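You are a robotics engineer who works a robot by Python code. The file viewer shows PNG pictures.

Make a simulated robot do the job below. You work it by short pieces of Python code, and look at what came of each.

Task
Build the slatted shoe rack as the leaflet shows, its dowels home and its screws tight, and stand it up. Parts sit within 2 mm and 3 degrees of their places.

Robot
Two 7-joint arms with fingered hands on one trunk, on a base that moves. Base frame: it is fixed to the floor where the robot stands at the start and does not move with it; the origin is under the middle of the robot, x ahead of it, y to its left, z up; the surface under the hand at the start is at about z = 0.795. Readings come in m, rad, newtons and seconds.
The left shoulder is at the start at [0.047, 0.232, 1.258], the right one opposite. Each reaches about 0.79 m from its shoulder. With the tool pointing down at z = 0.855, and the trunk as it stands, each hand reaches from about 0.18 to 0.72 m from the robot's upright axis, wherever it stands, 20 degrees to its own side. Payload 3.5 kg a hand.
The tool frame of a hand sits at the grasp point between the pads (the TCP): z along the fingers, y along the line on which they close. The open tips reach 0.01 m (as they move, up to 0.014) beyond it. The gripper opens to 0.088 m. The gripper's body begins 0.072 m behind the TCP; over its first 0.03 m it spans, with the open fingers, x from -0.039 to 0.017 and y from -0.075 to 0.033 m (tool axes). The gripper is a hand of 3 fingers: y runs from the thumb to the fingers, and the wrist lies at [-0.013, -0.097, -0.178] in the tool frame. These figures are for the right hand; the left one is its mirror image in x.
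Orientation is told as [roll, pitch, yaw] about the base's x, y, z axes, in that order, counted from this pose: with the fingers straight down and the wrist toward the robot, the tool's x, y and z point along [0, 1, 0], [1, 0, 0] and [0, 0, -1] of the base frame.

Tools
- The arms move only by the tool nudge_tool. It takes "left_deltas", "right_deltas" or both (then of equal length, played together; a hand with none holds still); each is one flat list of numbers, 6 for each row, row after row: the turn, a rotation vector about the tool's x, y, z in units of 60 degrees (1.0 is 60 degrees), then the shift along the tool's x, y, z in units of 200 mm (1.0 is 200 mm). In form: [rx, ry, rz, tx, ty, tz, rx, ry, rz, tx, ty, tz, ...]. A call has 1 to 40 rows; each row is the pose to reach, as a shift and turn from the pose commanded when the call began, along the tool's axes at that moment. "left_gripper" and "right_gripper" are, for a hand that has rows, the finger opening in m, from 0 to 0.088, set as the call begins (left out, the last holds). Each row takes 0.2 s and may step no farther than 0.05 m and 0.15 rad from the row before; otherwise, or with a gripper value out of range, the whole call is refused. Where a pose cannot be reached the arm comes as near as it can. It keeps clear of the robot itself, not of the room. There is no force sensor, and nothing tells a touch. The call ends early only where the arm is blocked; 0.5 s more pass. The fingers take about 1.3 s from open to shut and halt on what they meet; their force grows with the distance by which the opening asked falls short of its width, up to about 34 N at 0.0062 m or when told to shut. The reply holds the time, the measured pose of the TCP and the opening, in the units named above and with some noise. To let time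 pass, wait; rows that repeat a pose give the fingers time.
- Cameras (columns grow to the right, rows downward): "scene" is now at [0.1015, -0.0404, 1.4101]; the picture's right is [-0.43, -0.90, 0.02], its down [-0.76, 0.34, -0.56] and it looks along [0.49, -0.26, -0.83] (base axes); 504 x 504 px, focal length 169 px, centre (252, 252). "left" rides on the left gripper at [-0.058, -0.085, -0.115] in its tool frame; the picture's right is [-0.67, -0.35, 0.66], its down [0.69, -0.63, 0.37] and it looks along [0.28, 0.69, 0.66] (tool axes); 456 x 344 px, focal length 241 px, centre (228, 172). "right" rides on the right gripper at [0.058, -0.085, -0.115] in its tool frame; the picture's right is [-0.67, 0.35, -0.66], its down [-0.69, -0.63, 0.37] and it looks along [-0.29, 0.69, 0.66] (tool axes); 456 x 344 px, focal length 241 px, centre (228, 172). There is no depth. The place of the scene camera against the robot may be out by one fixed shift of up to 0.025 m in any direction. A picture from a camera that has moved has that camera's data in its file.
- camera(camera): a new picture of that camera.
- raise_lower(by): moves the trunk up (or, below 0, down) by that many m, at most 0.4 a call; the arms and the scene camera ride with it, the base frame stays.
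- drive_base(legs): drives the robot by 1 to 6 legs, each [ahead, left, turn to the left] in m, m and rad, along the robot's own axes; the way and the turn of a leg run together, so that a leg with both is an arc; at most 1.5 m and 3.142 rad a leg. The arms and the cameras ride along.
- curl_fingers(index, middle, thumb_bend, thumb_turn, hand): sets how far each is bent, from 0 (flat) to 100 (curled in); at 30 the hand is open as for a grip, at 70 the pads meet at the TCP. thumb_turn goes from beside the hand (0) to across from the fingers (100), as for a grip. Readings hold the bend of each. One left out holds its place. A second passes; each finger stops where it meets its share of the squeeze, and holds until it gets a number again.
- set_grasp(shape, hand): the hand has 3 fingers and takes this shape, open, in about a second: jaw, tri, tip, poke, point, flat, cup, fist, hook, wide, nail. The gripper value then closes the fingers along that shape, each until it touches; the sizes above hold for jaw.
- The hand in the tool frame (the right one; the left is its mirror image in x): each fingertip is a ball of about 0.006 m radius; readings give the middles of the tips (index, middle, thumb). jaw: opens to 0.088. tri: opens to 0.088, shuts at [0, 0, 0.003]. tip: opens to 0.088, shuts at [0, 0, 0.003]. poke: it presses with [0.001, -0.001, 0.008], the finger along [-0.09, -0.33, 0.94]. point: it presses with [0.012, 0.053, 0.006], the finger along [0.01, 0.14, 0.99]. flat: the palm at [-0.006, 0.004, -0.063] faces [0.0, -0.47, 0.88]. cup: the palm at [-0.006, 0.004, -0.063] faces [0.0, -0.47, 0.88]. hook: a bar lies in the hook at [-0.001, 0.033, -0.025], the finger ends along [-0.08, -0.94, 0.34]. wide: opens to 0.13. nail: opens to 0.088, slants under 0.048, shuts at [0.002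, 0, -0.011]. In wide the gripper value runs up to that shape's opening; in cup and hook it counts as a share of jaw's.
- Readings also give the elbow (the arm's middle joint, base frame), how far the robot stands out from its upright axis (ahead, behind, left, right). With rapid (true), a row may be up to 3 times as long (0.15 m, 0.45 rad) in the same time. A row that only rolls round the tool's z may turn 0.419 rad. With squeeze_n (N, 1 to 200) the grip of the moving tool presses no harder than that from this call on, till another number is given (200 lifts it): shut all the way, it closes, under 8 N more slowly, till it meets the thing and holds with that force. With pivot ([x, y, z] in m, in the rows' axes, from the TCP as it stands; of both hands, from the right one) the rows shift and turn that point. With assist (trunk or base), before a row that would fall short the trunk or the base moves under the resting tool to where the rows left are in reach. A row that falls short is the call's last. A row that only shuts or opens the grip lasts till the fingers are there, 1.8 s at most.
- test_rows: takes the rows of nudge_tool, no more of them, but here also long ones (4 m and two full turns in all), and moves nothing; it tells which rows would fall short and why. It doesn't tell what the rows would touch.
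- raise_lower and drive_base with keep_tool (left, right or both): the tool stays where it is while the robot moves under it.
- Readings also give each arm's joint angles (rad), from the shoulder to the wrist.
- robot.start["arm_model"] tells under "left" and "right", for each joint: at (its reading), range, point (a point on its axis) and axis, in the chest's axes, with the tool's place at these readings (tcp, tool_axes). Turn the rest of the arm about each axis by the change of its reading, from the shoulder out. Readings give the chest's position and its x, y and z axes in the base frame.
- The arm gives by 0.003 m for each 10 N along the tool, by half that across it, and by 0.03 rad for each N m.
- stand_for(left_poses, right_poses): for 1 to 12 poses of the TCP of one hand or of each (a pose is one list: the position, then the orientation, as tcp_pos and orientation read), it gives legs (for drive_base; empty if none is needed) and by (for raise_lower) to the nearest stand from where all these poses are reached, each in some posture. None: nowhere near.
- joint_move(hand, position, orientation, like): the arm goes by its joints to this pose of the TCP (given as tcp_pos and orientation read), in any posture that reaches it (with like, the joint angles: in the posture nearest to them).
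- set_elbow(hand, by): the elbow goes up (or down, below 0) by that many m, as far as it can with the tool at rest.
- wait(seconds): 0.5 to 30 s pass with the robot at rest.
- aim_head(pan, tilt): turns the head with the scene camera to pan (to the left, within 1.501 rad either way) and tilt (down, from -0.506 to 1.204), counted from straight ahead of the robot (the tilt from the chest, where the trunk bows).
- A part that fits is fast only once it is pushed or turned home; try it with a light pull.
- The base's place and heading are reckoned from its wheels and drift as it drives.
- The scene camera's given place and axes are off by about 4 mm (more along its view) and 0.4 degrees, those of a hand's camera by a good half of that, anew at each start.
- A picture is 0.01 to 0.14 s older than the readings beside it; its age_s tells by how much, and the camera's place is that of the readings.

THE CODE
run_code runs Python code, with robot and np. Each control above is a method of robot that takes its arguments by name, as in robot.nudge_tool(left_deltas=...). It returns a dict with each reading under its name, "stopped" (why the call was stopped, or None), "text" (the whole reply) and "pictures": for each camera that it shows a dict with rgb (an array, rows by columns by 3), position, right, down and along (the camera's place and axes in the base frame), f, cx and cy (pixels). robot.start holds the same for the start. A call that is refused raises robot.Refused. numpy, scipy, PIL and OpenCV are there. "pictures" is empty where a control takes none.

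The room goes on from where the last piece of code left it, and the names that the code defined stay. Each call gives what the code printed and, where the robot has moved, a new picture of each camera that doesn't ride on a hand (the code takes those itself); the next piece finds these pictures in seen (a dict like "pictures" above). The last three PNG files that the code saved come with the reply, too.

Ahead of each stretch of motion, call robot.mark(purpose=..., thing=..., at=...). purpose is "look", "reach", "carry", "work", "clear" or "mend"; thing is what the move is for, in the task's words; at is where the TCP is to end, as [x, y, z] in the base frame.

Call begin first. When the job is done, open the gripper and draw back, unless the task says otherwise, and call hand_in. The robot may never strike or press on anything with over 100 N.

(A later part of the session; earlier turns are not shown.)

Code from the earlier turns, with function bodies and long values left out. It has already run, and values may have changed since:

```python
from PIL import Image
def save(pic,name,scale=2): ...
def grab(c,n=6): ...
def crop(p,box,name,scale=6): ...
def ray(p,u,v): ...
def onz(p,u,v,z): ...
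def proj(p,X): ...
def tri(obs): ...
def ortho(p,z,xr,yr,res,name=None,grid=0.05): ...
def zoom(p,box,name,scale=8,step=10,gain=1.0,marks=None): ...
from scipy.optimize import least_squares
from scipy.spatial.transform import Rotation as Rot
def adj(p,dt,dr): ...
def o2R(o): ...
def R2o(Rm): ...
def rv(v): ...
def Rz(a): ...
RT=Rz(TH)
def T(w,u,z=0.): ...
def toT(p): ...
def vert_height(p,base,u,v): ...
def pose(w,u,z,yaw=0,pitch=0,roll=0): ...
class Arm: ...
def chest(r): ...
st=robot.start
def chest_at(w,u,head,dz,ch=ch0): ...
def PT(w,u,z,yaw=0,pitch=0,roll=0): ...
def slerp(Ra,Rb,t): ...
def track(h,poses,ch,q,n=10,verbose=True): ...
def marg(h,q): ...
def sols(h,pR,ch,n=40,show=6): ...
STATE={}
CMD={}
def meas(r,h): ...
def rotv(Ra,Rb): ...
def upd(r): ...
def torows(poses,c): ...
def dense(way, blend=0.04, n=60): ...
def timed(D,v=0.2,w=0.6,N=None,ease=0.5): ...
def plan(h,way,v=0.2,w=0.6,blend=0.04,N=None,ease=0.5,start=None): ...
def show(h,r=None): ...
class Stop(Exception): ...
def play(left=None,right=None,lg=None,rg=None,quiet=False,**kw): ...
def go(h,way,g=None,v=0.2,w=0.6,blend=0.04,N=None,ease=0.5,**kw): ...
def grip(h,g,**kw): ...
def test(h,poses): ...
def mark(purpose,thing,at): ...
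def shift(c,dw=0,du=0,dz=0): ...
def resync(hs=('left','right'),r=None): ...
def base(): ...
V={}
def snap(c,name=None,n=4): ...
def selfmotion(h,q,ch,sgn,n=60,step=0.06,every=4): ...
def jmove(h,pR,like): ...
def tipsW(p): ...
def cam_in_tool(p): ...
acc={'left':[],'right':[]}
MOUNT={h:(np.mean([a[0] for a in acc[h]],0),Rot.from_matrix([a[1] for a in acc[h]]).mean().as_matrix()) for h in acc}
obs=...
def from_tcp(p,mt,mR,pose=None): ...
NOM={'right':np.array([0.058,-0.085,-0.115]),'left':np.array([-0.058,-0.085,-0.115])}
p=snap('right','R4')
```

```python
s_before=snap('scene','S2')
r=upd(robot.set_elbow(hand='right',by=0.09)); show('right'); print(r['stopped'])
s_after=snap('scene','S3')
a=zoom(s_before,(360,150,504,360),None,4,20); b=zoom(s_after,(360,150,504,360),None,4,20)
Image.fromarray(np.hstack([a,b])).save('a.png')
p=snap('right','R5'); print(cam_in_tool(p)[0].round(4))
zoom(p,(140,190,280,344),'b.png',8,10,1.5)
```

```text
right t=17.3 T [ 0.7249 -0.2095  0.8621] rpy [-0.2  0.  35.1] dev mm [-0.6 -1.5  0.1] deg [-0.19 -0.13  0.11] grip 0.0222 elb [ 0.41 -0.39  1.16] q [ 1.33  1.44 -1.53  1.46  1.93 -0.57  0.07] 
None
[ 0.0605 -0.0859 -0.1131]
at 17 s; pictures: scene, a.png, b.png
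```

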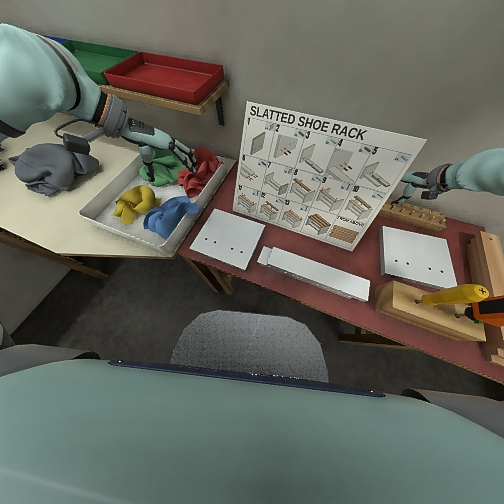

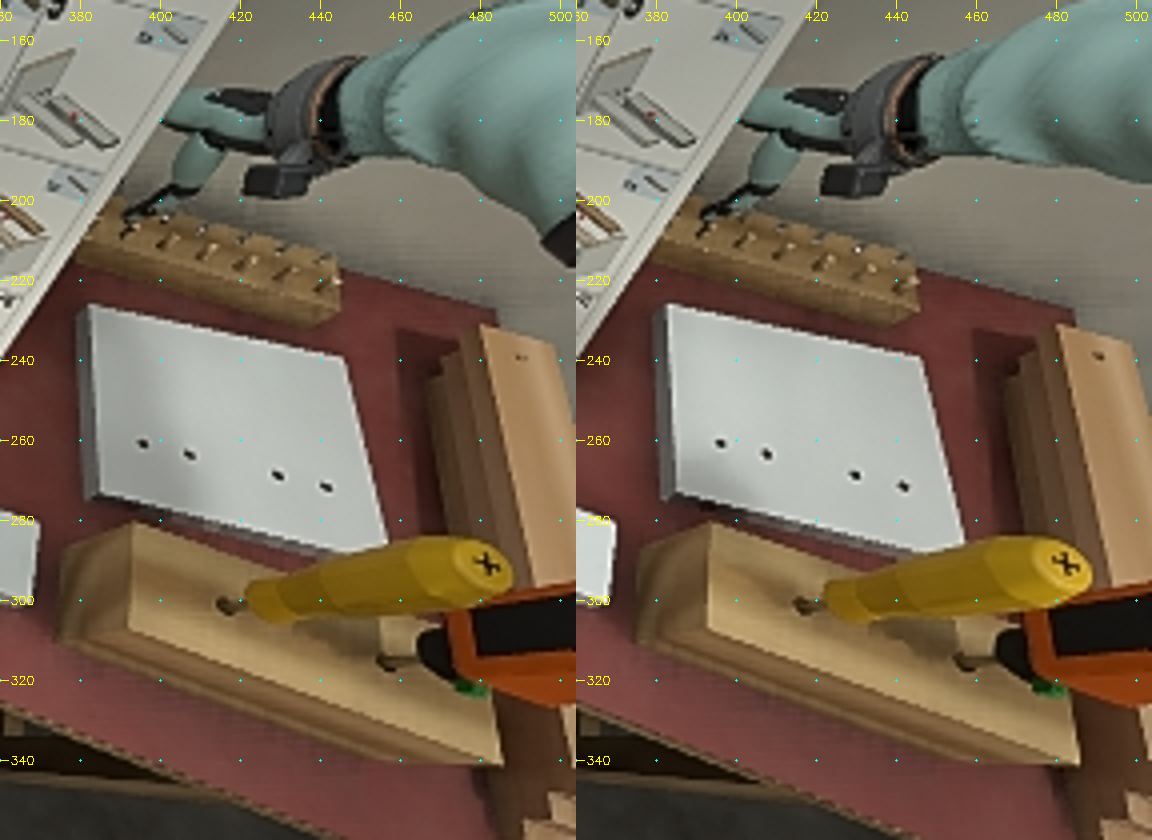

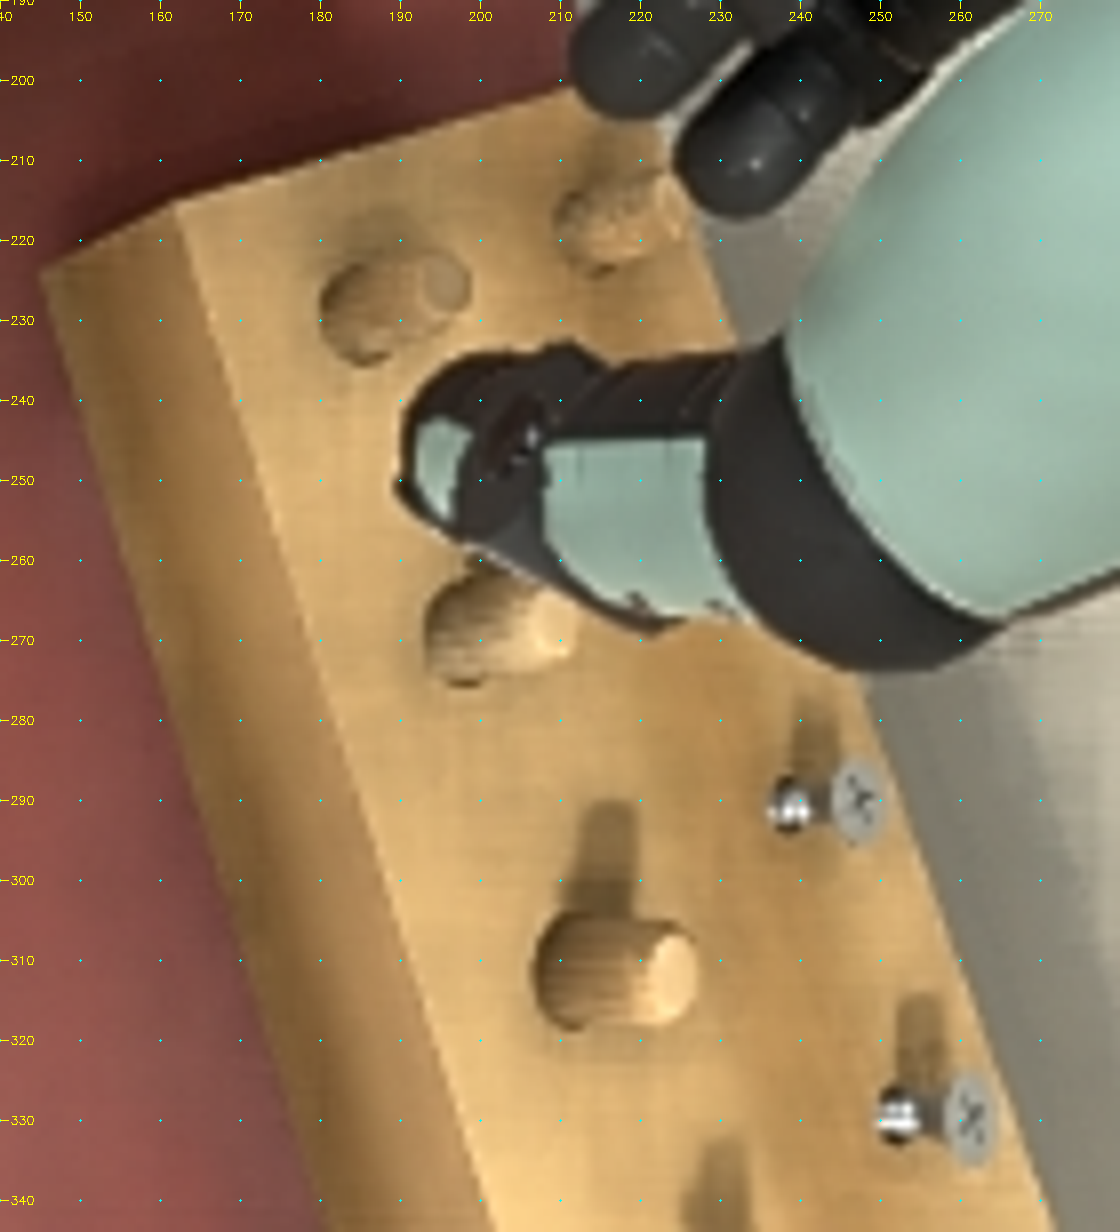

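```python
def camR(p): return np.array([p['right'],p['down'],p['along']]).T
def setcam(p,pos,M):
    q=dict(p); q['position']=pos; q['right'],q['down'],q['along']=M.T; return q
ob={'R0':{'d1':(205,152.3),'d2':(212.2,164),'d3':(219.7,176),'d4':(227.3,187.2),'d5':(235,199),'d6':(242.3,210.2),'d8':(213,147.5),'c1':(194,150.3),'c2':(209.7,142.3),'cb':(187,156),'Bfl':(179.5,175.3),'lf':(178.7,138.5)},
'R1':{'d1':(157.2,193.2),'d2':(162.3,210.7),'d3':(168.5,228.6),'d4':(174.5,247),'d5':(180.5,266.2),'d6':(187,286),'d7':(193.3,306.2),'d8':(172.3,189.8),'c1':(142.8,188),'c2':(173.8,182.8),'cb':(135.8,193.5),'Bfl':(323/3,650/3),'lf':(400/3,170),'s1':(177.3,207),'s2':(183,224.2),'s5':(200.6,277.2),'s6':(206.6,295.4),'c3':(183.3,321.8),'c4':(213,300.5)},
'R2':{'d1':(148.5,202.3),'d2':(155,224),'d3':(161.9,246.2),'d4':(169,269),'d5':(176.5,292.3),'d6':(184,316.3),'d8':(167.6,197.8),'c1':(131,197.3),'c2':(169,189),'cb':(123.7,203),'lf':(121.3,173.7),'s1':(173.2,218.6),'s2':(179.8,239),'s3':(186.5,259.8),'s4':(193.3,281.2),'s5':(200.4,303)},
'R3':{'d1':(187.8,176.6),'d2':(196.5,203.5),'d5':(226.2,289),'d6':(237.2,320),'d8':(208.2,173.2),'c1':(165,170),'c2':(206.8,164.6),'cb':(154.5,178.5),'Bfl':(340/3,632/3),'lf':(449/3,433/3),'s2':(223.9,223.3),'s4':(242.7,275.6),'s5':(252.6,303.3),'s6':(263,331.6)},
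'R5':{'d1':(195.6,225.0),'d2':(208.9,267.9),'d3':(224.1,311.6),'s2':(247.2,290.2),'s3':(261.3,329.6),'c1':(161.7,215.2),'cb':(144.8,223.7)}}
free=['c1','c2','c3','c4','Bfl','lf']; vs=list(ob)
def model(x):
    w0,u0,zd,zs,ang,row=x[:6]; M={}
    def G(r_,i,z): return T(w0,u0,0)+RT@Rz(ang)@np.array([r_*row,-0.03*i,0])+[0,0,z]
    for i in range(7): M['d%d'%(i+1)]=G(0,i,zd)
    M['d8']=G(1,0,zd)
    for i in range(1,7): M['s%d'%i]=G(1,i,zs)
    for j,k in enumerate(free): M[k]=x[6+3*j:9+3*j]
    M['cb']=np.r_[M['c1'][:2],0.795]
    return M
n0=6+3*len(free)
def cams(x): return {n:setcam(V[n],V[n]['position']+x[n0+3+6*i:n0+6+6*i],rv(x[n0+6+6*i:n0+9+6*i])@camR(V[n])@rv(x[n0:n0+3])) for i,n in enumerate(vs)}
def res(x):
    M=model(x);Cc=cams(x);r=[]
    for n in vs:
        for k,uv in ob[n].items(): r+=list((proj(Cc[n],M[k])-uv)/0.35)
    r+=list(x[n0:n0+3]/0.004)
    for i in range(len(vs)): r+=list(x[n0+3+6*i:n0+6+6*i]/0.002)+list(x[n0+6+6*i:n0+9+6*i]/0.002)
    r+=[(M['c1'][2]-M[k][2])/0.0002 for k in('c2','c3','c4')]+[(M['lf'][2]-0.796)/0.001]
    return np.array(r)
x0=np.r_[0.7265,-0.208,0.831,0.831,0,0.03,T(0.71,-0.192,0.82),T(0.773,-0.192,0.82),T(0.71,-0.40,0.82),T(0.773,-0.40,0.82),T(0.65,-0.222,0.811),T(0.718,-0.15,0.796),np.zeros(3+6*len(vs))]
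s=least_squares(res,x0); x=s.x; print(x[:6].round(4),np.std(s.fun),'mountrot',x[n0:n0+3].round(4))
BM=model(x); Cc=cams(x)
for k in free: print(k,toT(BM[k]).round(4))
for i,n in enumerate(vs): print(n,(toT(x[n0+3+6*i:n0+6+6*i])*1e3).round(1),(x[n0+6+6*i:n0+9+6*i]*1e3).round(1))
p=Cc['R5']; Rt=V['R5']['tcp'][1]
vt=p['position']-Rt@NOM['right']; print('vision tcp',toT(vt).round(4),'read',toT(V['R5']['tcp'][0]).round(4))
print('d1 in tool',(Rt.T@(BM['d1']-vt)).round(4))
```

```text
[ 0.7248 -0.2088  0.8332  0.8288  0.0035  0.0307] 0.6092785196613292 mountrot [-0.0015  0.0023 -0.0031]
c1 [ 0.7092 -0.1941  0.8218]
c2 [ 0.7692 -0.194   0.8218]
c3 [ 0.7088 -0.4031  0.8218]
c4 [ 0.7697 -0.4031  0.8218]
Bfl [ 0.6508 -0.2225  0.811 ]
lf [ 0.717  -0.1516  0.7959]
R0 [ 0.5  0.4 -0. ] [-0.4 -0.2  0.9]
R1 [ 0.7 -0.6  0.3] [ 0.2 -0.2 -0.3]
R2 [-1.3 -0.2 -1.5] [-0.7  1.3  0.3]
R3 [0.1 0.3 1.1] [ 0.4 -0.5 -0.8]
R5 [ 0.1  0.  -0.6] [-0.6 -0.5  0. ]
vision tcp [ 0.7228 -0.208   0.8596] read [ 0.7249 -0.2095  0.8621]
d1 in tool [-0.0017  0.0012  0.0264]
at 17 s; pictures: none, as the robot has not moved
```

```python
go('right',[shift(CMD['right'],dz=-0.027)],v=0.06)
p=snap('right','R6'); a=zoom(p,(170,180,260,280),None,7,10,1.6)
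grip('right',0.0,squeeze_n=20); print(STATE['right_fingertips'],STATE['right_bend'])
p=snap('right','R7'); b=zoom(p,(170,180,260,280),None,7,10,1.6)
Image.fromarray(np.hstack([a,b])).save('a.png')
```

```text
right t=18.5 T [ 0.7252 -0.2083  0.8354] rpy [-0.2  0.1 35.2] dev mm [-0.3 -0.3  0.4] deg [-0.25 -0.04  0.16] grip 0.0222 elb [ 0.42 -0.39  1.15] q [ 1.28  1.4  -1.53  1.43  1.91 -0.52  0.04] 
right t=21.6 T [ 0.7251 -0.208   0.8356] rpy [-0.2  0.  35.2] dev mm [-0.4  0.   0.6] deg [-0.19 -0.13  0.16] grip 0.0 elb [ 0.42 -0.39  1.15] q [ 1.28  1.4  -1.53  1.43  1.91 -0.52  0.04] 
[[0.0055, 0.0031, 0.0027], [-0.0102, 0.0049, 0.0054], [0.0014, -0.0031, 0.0017]] [71.0, 70.0, 71.0, 100.0]
at 24 s; pictures: scene, a.png
```

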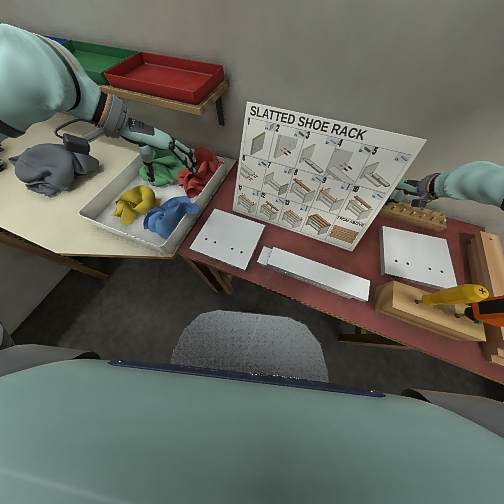

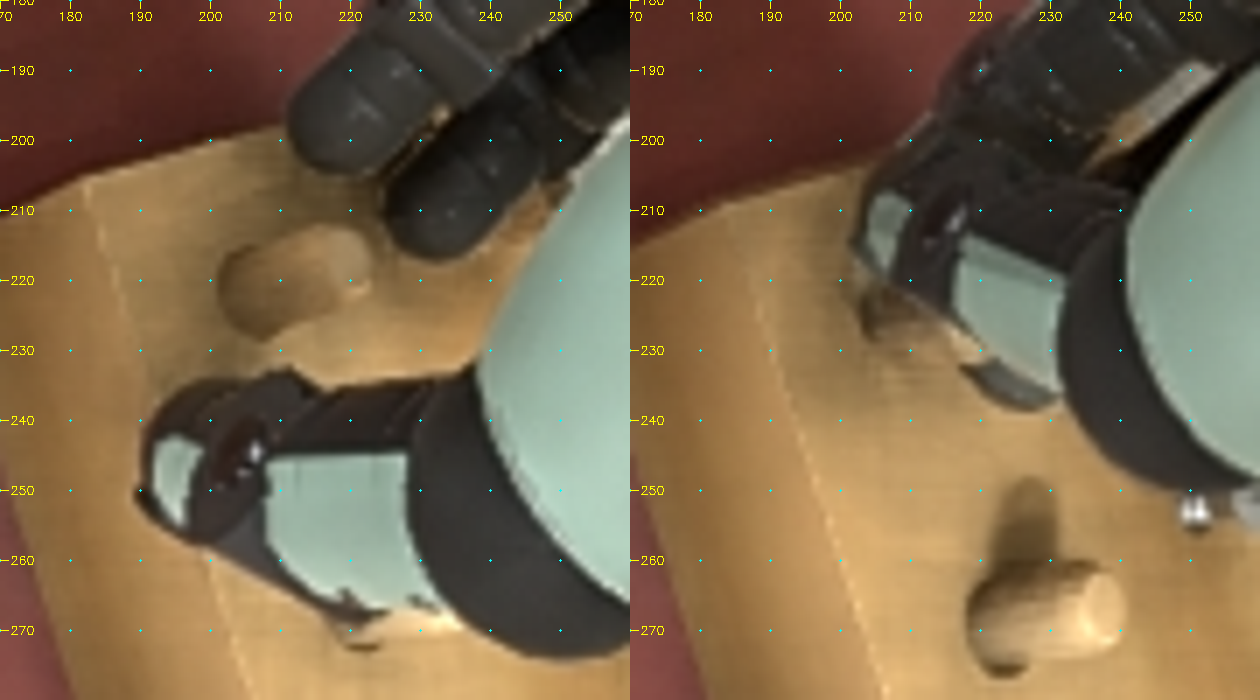

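```python
mark('mend','first dowel',CMD['right'][0])
grip('right',0.022); print(STATE['right_fingertips'],STATE['right_bend'])
p=snap('right','R8'); zoom(p,(140,170,290,344),'a.png',7,10,1.5)
```

```text
right t=25.0 T [ 0.7251 -0.2085  0.8357] rpy [-0.2  0.  35.2] dev mm [-0.4 -0.5  0.7] deg [-0.19 -0.13  0.16] grip 0.0232 elb [ 0.42 -0.39  1.15] q [ 1.28  1.4  -1.53  1.43  1.91 -0.52  0.04] 
[[0.0053, 0.0169, 0.0034], [-0.0096, 0.0172, 0.0037], [0.0, -0.0184, 0.0018]] [60.0, 60.0, 60.0, 100.0]
at 25 s; pictures: scene, a.png
```

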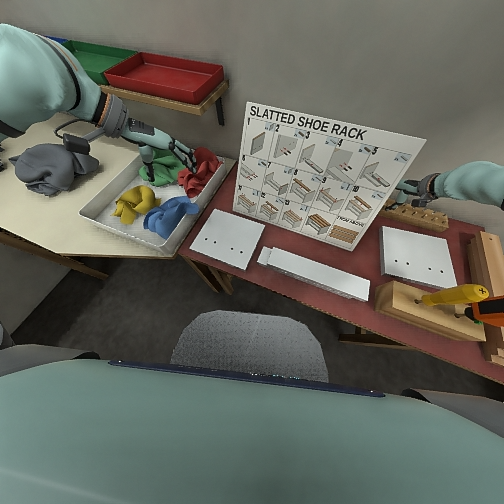

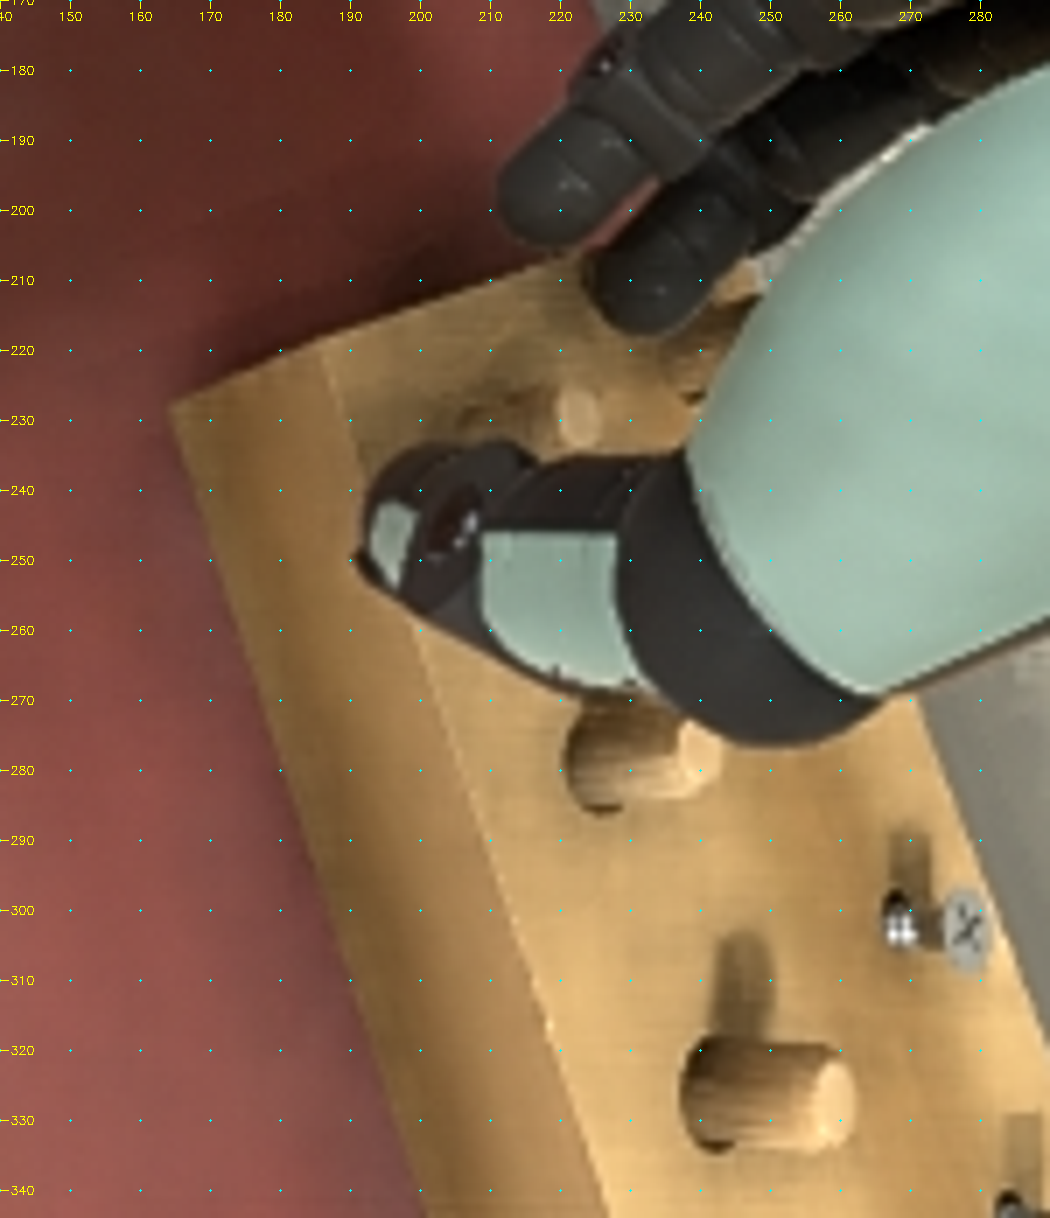

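```python
go('right',[shift(CMD['right'],du=-0.007,dz=0.022)],v=0.08)
r=upd(robot.set_grasp(shape='tip',hand='right')); show('right'); print(STATE['right_fingertips'],STATE['right_bend'])
p=snap('right','R9'); zoom(p,(120,130,300,344),'a.png',5,10,1.5)
grip('right',0.018); print(STATE['right_fingertips'],STATE['right_bend'])
p=snap('right','R10'); zoom(p,(140,170,290,344),'b.png',7,10,1.5)
```

```text
right t=26.0 T [ 0.7254 -0.2154  0.8566] rpy [-0.2  0.  35.2] dev mm [-0.1 -0.4 -0.4] deg [-0.19 -0.13  0.16] grip 0.0233 elb [ 0.42 -0.4   1.16] q [ 1.29  1.44 -1.5   1.45  1.95 -0.57  0.03] 
right t=26.9 T [ 0.7253 -0.2155  0.8566] rpy [-0.2  0.  35.2] dev mm [-0.2 -0.5 -0.4] deg [-0.19 -0.13  0.16] grip 0.0787 elb [ 0.42 -0.4   1.16] q [ 1.29  1.44 -1.5   1.45  1.95 -0.56  0.03] 
[[0.0009, 0.0492, 0.0024], [-0.0075, -0.0024, -0.0358], [-0.0005, -0.049, 0.002]] [31.0, 90.0, 33.0, 97.0]
right t=28.8 T [ 0.7253 -0.2155  0.8566] rpy [-0.2  0.  35.2] dev mm [-0.2 -0.5 -0.4] deg [-0.19 -0.13  0.16] grip 0.0163 elb [ 0.42 -0.4   1.16] q [ 1.29  1.44 -1.5   1.45  1.95 -0.56  0.03] 
[[0.0001, 0.015, 0.0039], [-0.0087, -0.0031, -0.0401], [0.0001, -0.0164, 0.0033]] [61.0, 93.0, 62.0, 100.0]
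at 29 s; pictures: scene, a.png, b.png
```

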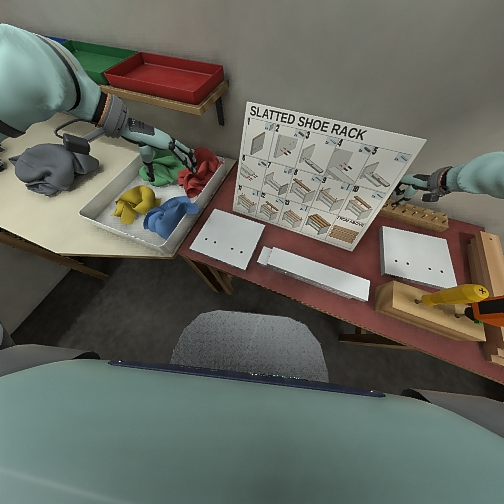

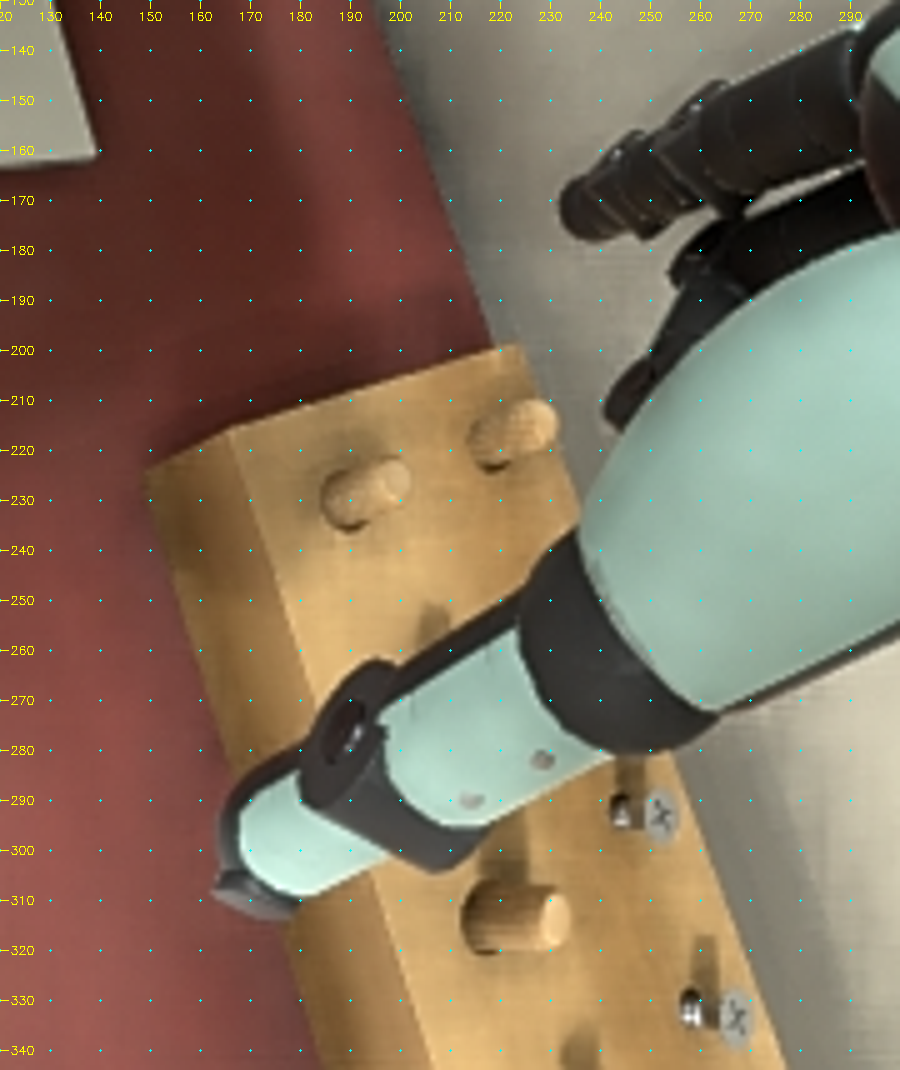

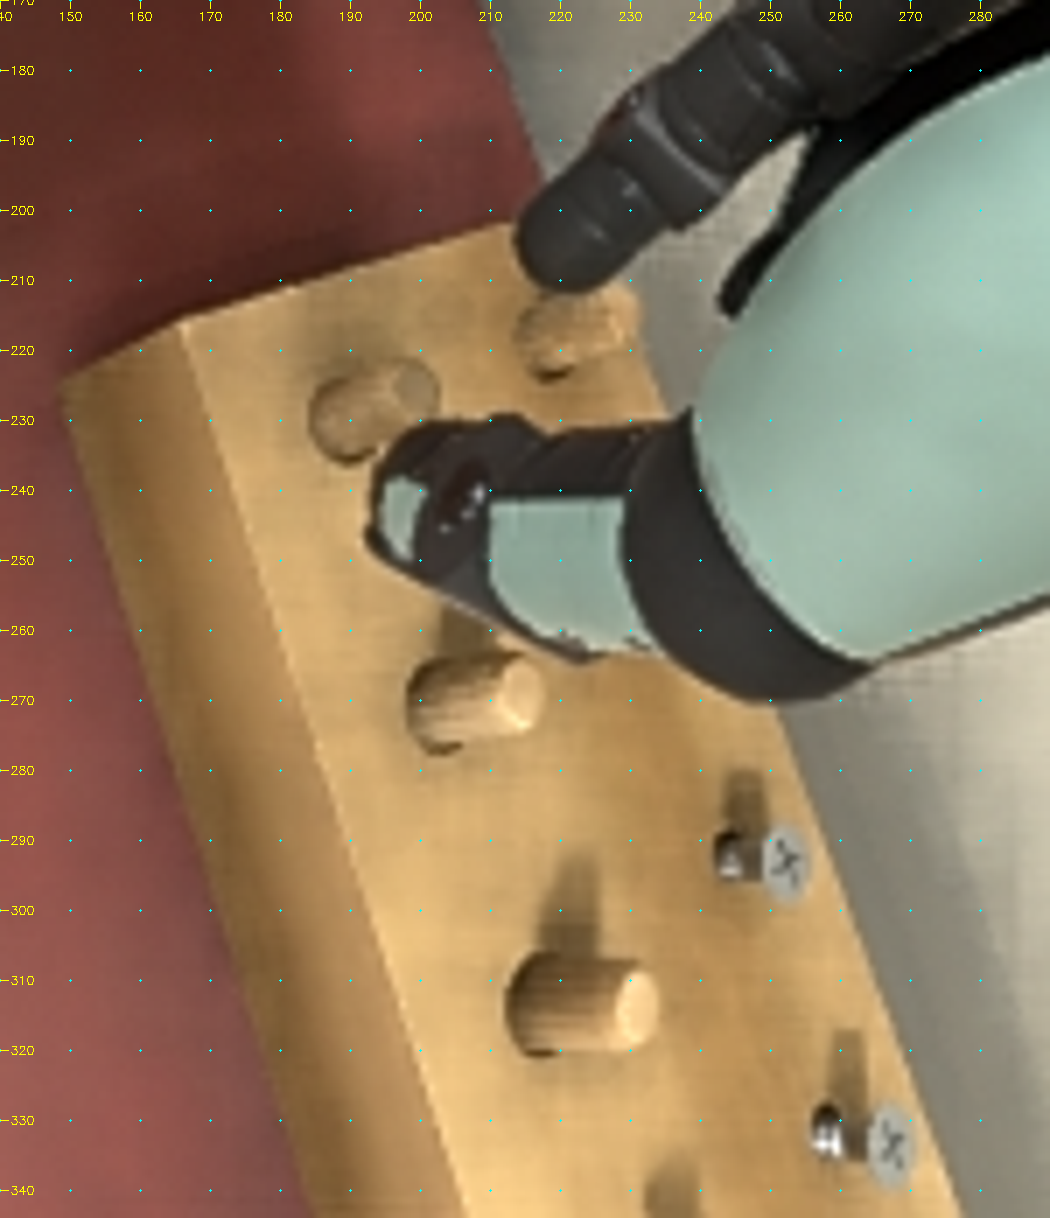

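```python
from scipy.ndimage import map_coordinates, gaussian_filter
def samp(img,uv,order=1):
    uv=np.asarray(uv,float); sh=uv.shape[:-1]; uv=uv.reshape(-1,2)-0.5
    if img.ndim==2: return map_coordinates(img,[uv[:,1],uv[:,0]],order=order,mode='nearest').reshape(sh)
    return np.stack([map_coordinates(img[...,c],[uv[:,1],uv[:,0]],order=order,mode='nearest') for c in range(img.shape[2])],-1).reshape(sh+(img.shape[2],))
def tipcircle(p,c,r0,a0,a1):
    g=p['rgb'].mean(2); pts_=[]
    for a in np.radians(np.linspace(a0,a1,25)):
        d=np.array([np.cos(a),np.sin(a)]); rs=np.linspace(r0-3,r0+3,61); v=samp(g,np.array(c)+rs[:,None]*d,3)
        i=np.argmax(np.gradient(gaussian_filter(v,4))); pts_.append(np.array(c)+rs[i]*d)
    pts_=np.array(pts_); s=least_squares(lambda x:np.linalg.norm(pts_-x[:2],axis=1)-x[2],[*c,r0],loss='soft_l1',f_scale=0.3); return s.x,np.std(s.fun)
V['R0']['tips']=np.array(st['right_fingertips'])
dat=[]
for n,i,c,r0,a0,a1 in [('R1',0,(218.7,197.2),7.6,60,220),('R1',1,(232,209.3),7.5,60,220),('R10',0,(221.5,204.3),7.6,60,220),('R9',0,(238.5,171.3),6.7,80,240),('R0',0,(234.8,167.8),6.7,80,240),('R0',1,(246,180.3),6.6,70,230),('R6',0,(218.7,197.2),7.6,60,220),('R6',1,(232,209.3),7.5,60,220)]:
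    cx,e=tipcircle(V[n],c,r0,a0,a1); t=V[n]['tips'][i]; pr=proj(dict(position=NOM['right'],right=MOUNT['right'][1][:,0],down=MOUNT['right'][1][:,1],along=MOUNT['right'][1][:,2],f=240.9,cx=228,cy=172),t)
    dep=(t-NOM['right'])@MOUNT['right'][1][:,2]
    print(n,i,cx.round(2),round(e,2),'pred',pr.round(2),'radius mm %.2f'%(cx[2]*dep/240.9*1e3)); dat.append((t,cx[:2]))
def toolcam(mt,mR): return dict(position=mt,right=mR[:,0],down=mR[:,1],along=mR[:,2],f=240.9,cx=228,cy=172)
mR=MOUNT['right'][1]@rv(np.array([-0.0015,0.0023,-0.0031])*0.7)
s=least_squares(lambda x:np.r_[np.concatenate([(proj(toolcam(NOM['right']+x,mR),t)-c)/0.5 for t,c in dat]),x/0.003],np.zeros(3)); print(s.x.round(4),mR.T@s.x,s.fun.round(1))
```

```text
R1 0 [218.86 197.53   8.02] 0.13 pred [218.59 194.97] radius mm 5.46
R1 1 [232.21 209.82   7.98] 0.19 pred [231.85 208.21] radius mm 5.60
R10 0 [221.38 204.36   7.87] 0.33 pred [222.03 201.89] radius mm 5.37
R9 0 [238.7  171.52   6.93] 0.11 pred [238.73 169.18] radius mm 5.38
R0 0 [234.33 168.09   6.75] 0.6 pred [236.02 165.63] radius mm 5.21
R0 1 [245.77 180.43   6.84] 0.1 pred [245.71 177.66] radius mm 5.42
R6 0 [218.33 197.61   7.44] 0.12 pred [218.59 194.97] radius mm 5.06
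R6 1 [232.72 209.09   8.38] 0.6 pred [231.85 208.21] radius mm 5.87
[ 0.0024 -0.0008 -0.0025] [-0.00023552 -0.00202557 -0.00291912] [-0.4 -0.6 -1.1  0.7  1.3 -0.7 -0.4  0.1  3.  -0.  -0.9 -1.1  0.7 -0.8
 -2.1  2.2  0.8 -0.3 -0.8]
at 29 s; pictures: none, as the robot has not moved
```

```python
CAL={'right':(NOM['right']+np.array([0.0021,-0.0005,-0.0021]),mR),'left':(NOM['left'].copy(),MOUNT['left'][1])}
def vcam(p,h=None):
    # camera from the TCP reading and the calibrated mount; rotation = mean of reading and given
    h=h or p['cam']; t,Rt=p['tcp']; Rg=camR(p)@MOUNT[h][1].T; Rt=slerp(Rt,Rg,0.5)
    q=from_tcp(p,CAL[h][0],CAL[h][1],(t,Rt)); q['tool']=(t,Rt); return q
BM0={k:v-BM['d1'] for k,v in BM.items() if k not in('Bfl','lf')}
def fit_rigid(views,M0,org,yaw0=0.,sig=0.35,zs=0.004,verbose=True):
    # views: list of (cam, {name:(u,v)}); finds origin and yaw of the model M0
    def f(x):
        r=[]
        for c,o in views:
            for k,uv in o.items(): r+=list((proj(c,x[:3]+Rz(x[3])@M0[k])-uv)/sig)
        return np.r_[r,(x[2]-org[2])/zs,(x[3]-yaw0)/0.1]
    s=least_squares(f,np.r_[org,yaw0]); x=s.x
    if verbose: print('fit',toT(x[:3]).round(4),'yaw %.2f'%np.degrees(x[3]),'res px',(s.fun[:-2]*sig).round(1))
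    return {k:x[:3]+Rz(x[3])@v for k,v in M0.items()},x
def intool(c,X): return c['tool'][1].T@(X-c['tool'][0])
c=vcam(V['R10'])
B1,xb=fit_rigid([(c,{'d1':(199.0,225.6),'d2':(214.6,269.2),'d3':(231.0,313.6),'s2':(252.3,293.4),'s3':(267.2,333.6),'c1':(165.5,215.8),'cb':(148,225),'d8':(227.5,214),'c2':(223.7,198.5)})],BM0,BM['d1'])
print(intool(c,B1['d1']).round(4),intool(c,onz(c,199.0,225.6,B1['d1'][2])).round(4),'block top',B1['c1'][2])
```

```text
fit [ 0.7247 -0.2157  0.8373] yaw 0.28 res px [ 0.2  0.8 -0.6  0.1 -1.4  1.3  0.3 -1.5  0.2 -0.9 -0.3  0.  -0.1 -0.6
  1.3  0.9  0.9 -0.4]
[ 0.0002 -0.0006  0.0193] [ 0.0006 -0.0003  0.0193] block top 0.8258977271004402
at 29 s; pictures: none, as the robot has not moved
```

```python
def tshift(c,d): return (c[0]+c[1]@np.asarray(d,float),c[1])
mark('reach','first dowel',tshift(CMD['right'],[0.0004,0.0002,0.0207])[0])
go('right',[tshift(CMD['right'],[0.0004,0.0002,0.0207])],v=0.06); print(STATE['right_fingertips'])
p=snap('right','R11'); a=zoom(p,(170,180,260,280),None,7,10,1.6)
grip('right',0.0,squeeze_n=8); print(STATE['right_fingertips'],STATE['right_bend'])
p=snap('right','R12'); b=zoom(p,(170,180,260,280),None,7,10,1.6)
Image.fromarray(np.hstack([a,b])).save('a.png')
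```

```text
right t=29.8 T [ 0.7251 -0.2147  0.8362] rpy [-0.2  0.  35.1] dev mm [-0.4 -0.1 -0.1] deg [-0.19 -0.13  0.11] grip 0.0158 elb [ 0.41 -0.39  1.14] q [ 1.25  1.41 -1.5   1.42  1.94 -0.52  0.01] 
[[0.0001, 0.015, 0.0039], [-0.0087, -0.0031, -0.0401], [0.0001, -0.0164, 0.0033]]
right t=31.1 T [ 0.7251 -0.2144  0.8363] rpy [-0.2  0.  35.2] dev mm [-0.4  0.2  0. ] deg [-0.19 -0.13  0.16] grip 0.0017 elb [ 0.41 -0.39  1.14] q [ 1.25  1.41 -1.5   1.42  1.93 -0.52  0.01] 
[[0.001, 0.0058, 0.0037], [-0.008, -0.0023, -0.0432], [0.0003, -0.0095, 0.003]] [69.0, 96.0, 68.0, 100.0]
at 33 s; pictures: scene, a.png
```

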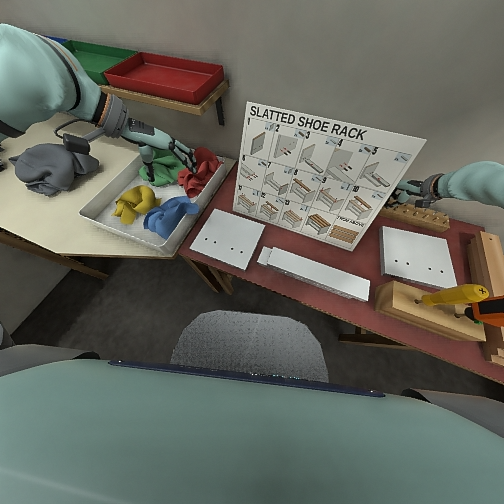

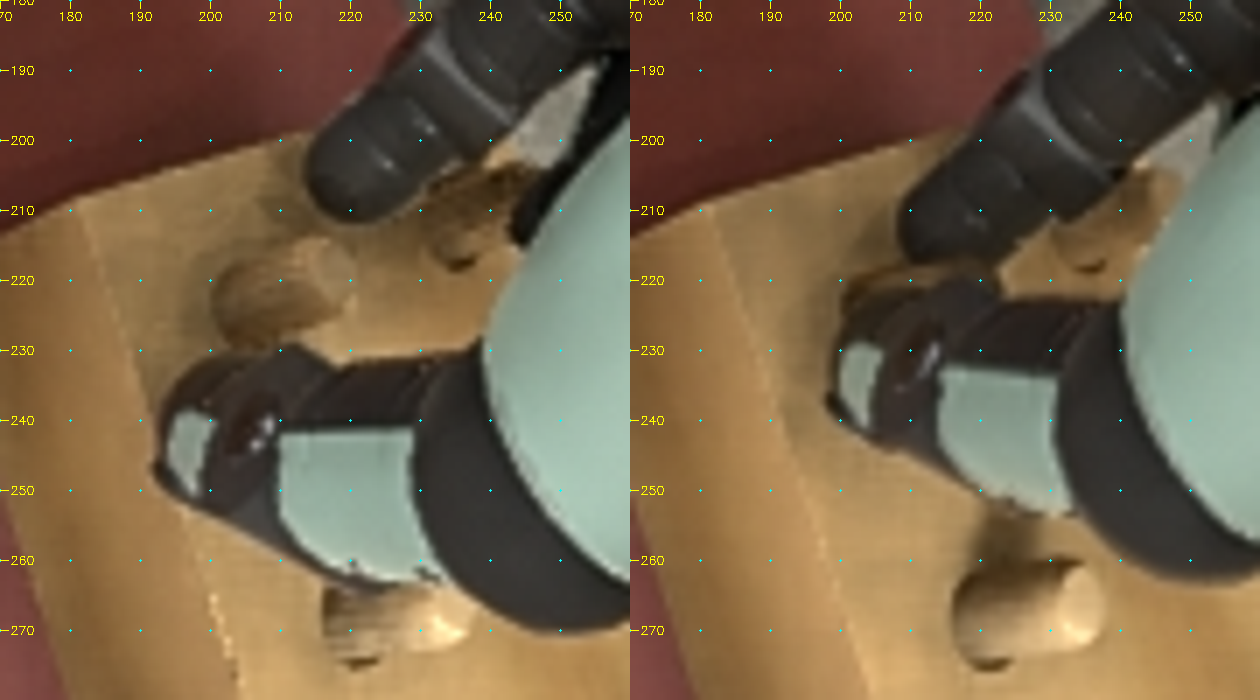

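```python
r=upd(robot.wait(seconds=0.5)); print(STATE['right_fingertips'],STATE['right_grip_width'])
mark('carry','first dowel',T(0.386,0.298,0.83))
go('right',[shift(CMD['right'],dz=0.05)],v=0.05); print(STATE['right_fingertips'],STATE['right_bend'])
p=snap('right','R13'); zoom(p,(150,180,260,280),'a.png',10,10,1.6)
```

```text
[[0.0021, 0.002, 0.0033], [-0.0081, -0.0035, -0.0449], [-0.0001, -0.0074, 0.0035]] 0.0
right t=38.8 T [ 0.7248 -0.2142  0.8861] rpy [-0.2  0.  35.1] dev mm [-0.6  0.3 -0.2] deg [-0.19 -0.13  0.11] grip 0.0 elb [ 0.41 -0.4   1.17] q [ 1.35  1.48 -1.5   1.48  1.97 -0.63  0.06] 
[[0.0021, 0.002, 0.0033], [-0.008, -0.0028, -0.0397], [-0.0002, -0.0059, 0.0022]] [70.0, 93.0, 70.0, 100.0]
at 41 s; pictures: scene, a.png
```

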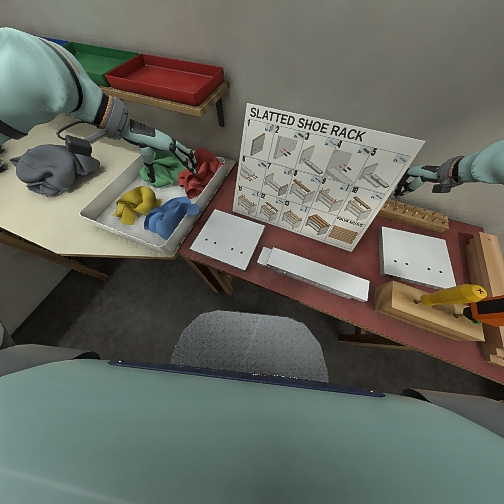

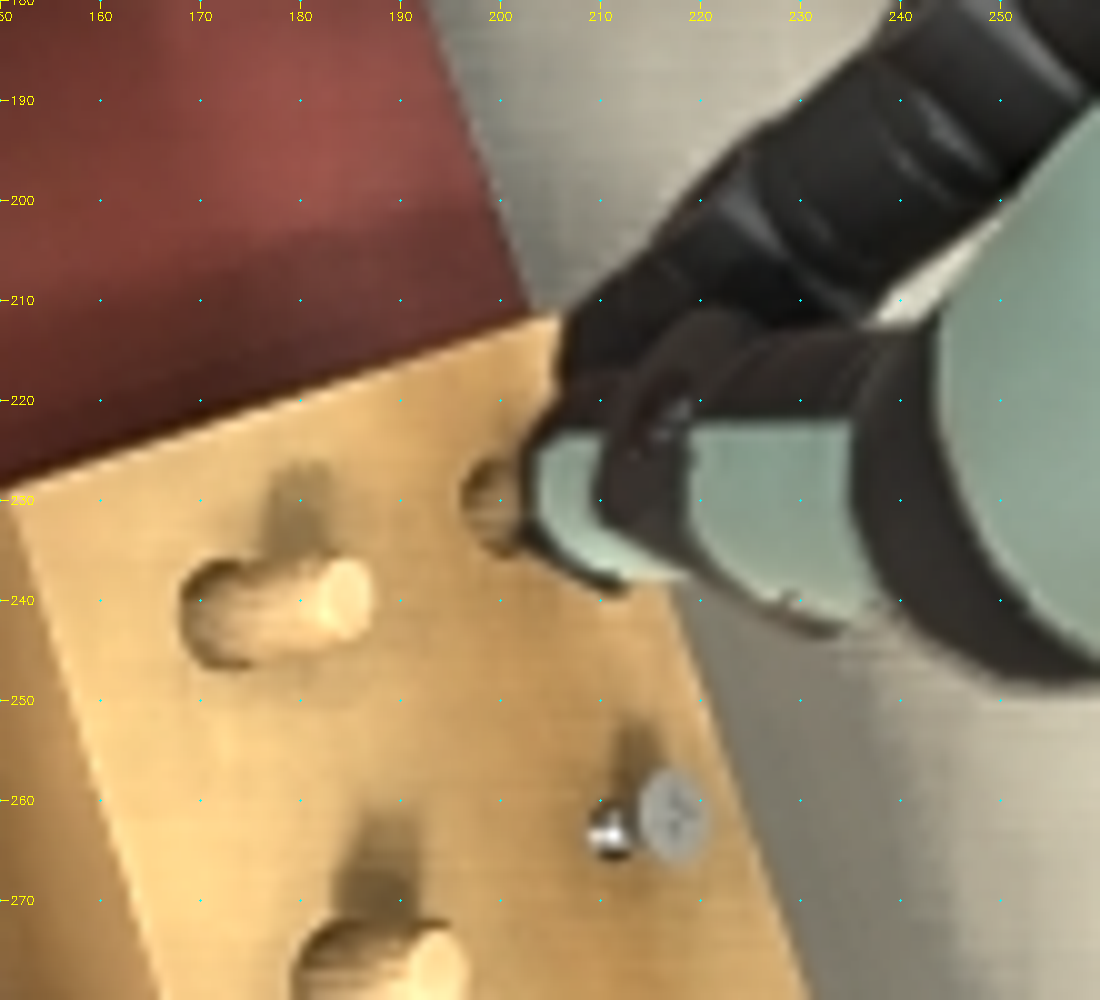

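```python
mark('mend','first dowel',CMD['right'][0])
r=upd(robot.set_grasp(shape='tri',hand='right')); print(STATE['right_fingertips'],STATE['right_bend'],STATE['right_grip_width'])
go('right',[shift(CMD['right'],dz=-0.025)],g=0.016,v=0.03,squeeze_n=200); print(STATE['right_fingertips'],STATE['right_bend'])
p=snap('right','R14'); zoom(p,(140,170,290,344),'a.png',7,10,1.5)
```

```text
[[0.0062, 0.0442, 0.0044], [-0.0073, 0.0487, 0.0037], [0.0009, -0.0484, 0.0021]] [34.0, 32.0, 33.0, 98.0] 0.0822
right t=43.6 T [ 0.7249 -0.2156  0.861 ] rpy [-0.2  0.  35.2] dev mm [-0.5 -1.  -0.3] deg [-0.19 -0.13  0.16] grip 0.016 elb [ 0.41 -0.39  1.16] q [ 1.3   1.44 -1.5   1.45  1.95 -0.58  0.03] 
[[0.0072, 0.0138, 0.0035], [-0.0068, 0.0151, 0.0036], [0.0011, -0.0147, 0.0017]] [62.0, 62.0, 63.0, 100.0]
at 44 s; pictures: scene, a.png
```

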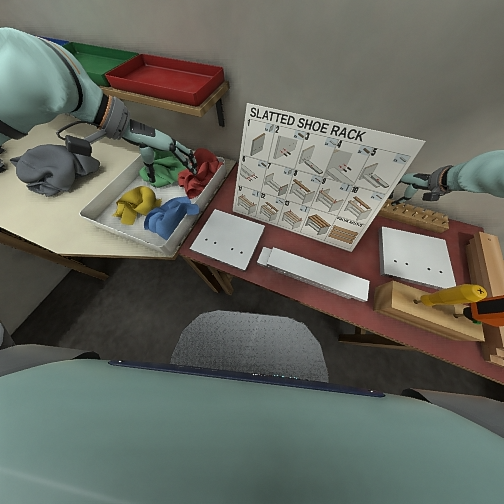

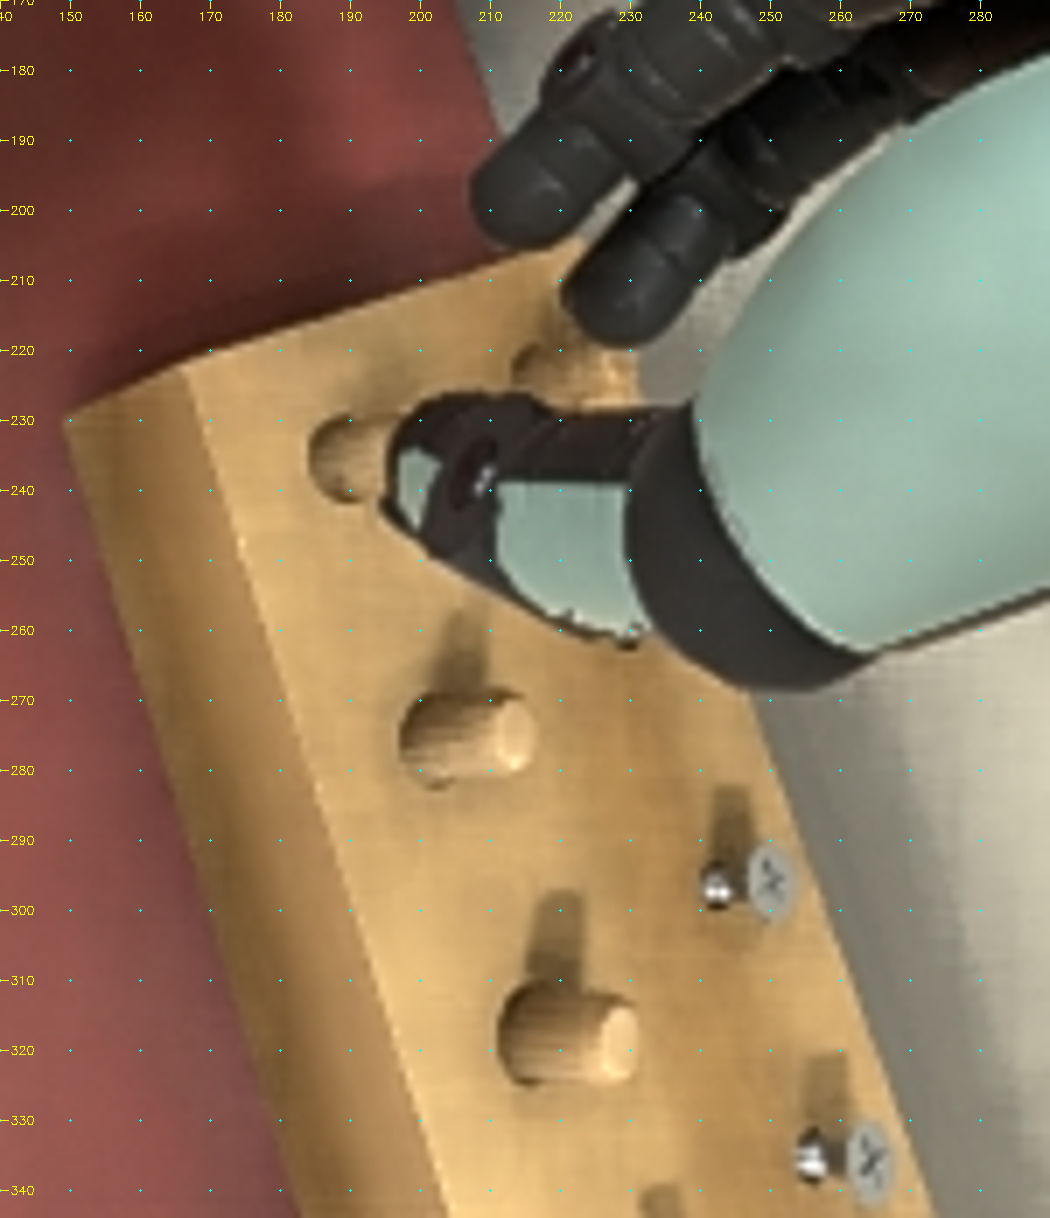

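```python
c=vcam(V['R14'])
B1,xb=fit_rigid([(c,{'d2':(213.3,274.8),'d3':(228.5,318.2),'s2':(250,296.2),'s3':(264.2,336.2),'c1':(166.3,222.3),'cb':(148.7,230)})],BM0,B1['d1'])
print(intool(c,B1['d1']).round(4),intool(c,onz(c,189.8,235.6,B1['c1'][2])).round(4),proj(c,B1['d1']))
```

```text
fit [ 0.7273 -0.22    0.8351] yaw -0.08 res px [-0.4 -0.4 -0.7  0.5  0.5 -0.1  0.5 -0.2 -0.2  0.1  0.6  0.1]
[-0.0048 -0.0005  0.0259] [-0.0046 -0.0006  0.0373] [198.88664283 232.66620894]
at 44 s; pictures: none, as the robot has not moved
```

```python
c0=CMD['right']
go('right',[tshift(c0,[-0.0051,-0.0017,0.010]),tshift(c0,[-0.0051,-0.0017,0.0273])],v=0.05,blend=0.004); print(STATE['right_fingertips'])
p=snap('right','R15'); a=zoom(p,(170,180,260,280),None,7,10,1.6)
grip('right',0.001,squeeze_n=3); print(STATE['right_fingertips'],STATE['right_bend'])
r=upd(robot.wait(seconds=0.5)); print(STATE['clock'],STATE['right_fingertips'],STATE['right_grip_width'])
p=snap('right','R16'); b=zoom(p,(170,180,260,280),None,7,10,1.6)
Image.fromarray(np.hstack([a,b])).save('a.png')
```

```text
right t=45.2 T [ 0.726  -0.2198  0.8344] rpy [-0.2  0.  35.2] dev mm [-1.  -0.1  0.4] deg [-0.19 -0.13  0.16] grip 0.0163 elb [ 0.41 -0.39  1.14] q [ 1.23  1.4  -1.49  1.4   1.96 -0.52 -0.04] 
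[[0.0072, 0.0138, 0.0035], [-0.0068, 0.0151, 0.0036], [0.0003, -0.0151, 0.0029]]
right t=46.3 T [ 0.726  -0.2194  0.8339] rpy [-0.2  0.  35.2] dev mm [-1.   0.3 -0.1] deg [-0.19 -0.13  0.16] grip 0.0 elb [ 0.41 -0.39  1.14] q [ 1.23  1.4  -1.49  1.4   1.96 -0.52 -0.03] 
[[0.0079, 0.0045, 0.0039], [-0.007, 0.006, 0.0031], [0.0007, -0.0082, 0.0026]] [69.0, 69.0, 68.0, 100.0]
47.1 [[0.0066, 0.0048, 0.003], [-0.007, 0.006, 0.0031], [0.0007, -0.0082, 0.0026]] 0.0016
at 49 s; pictures: scene, a.png
```

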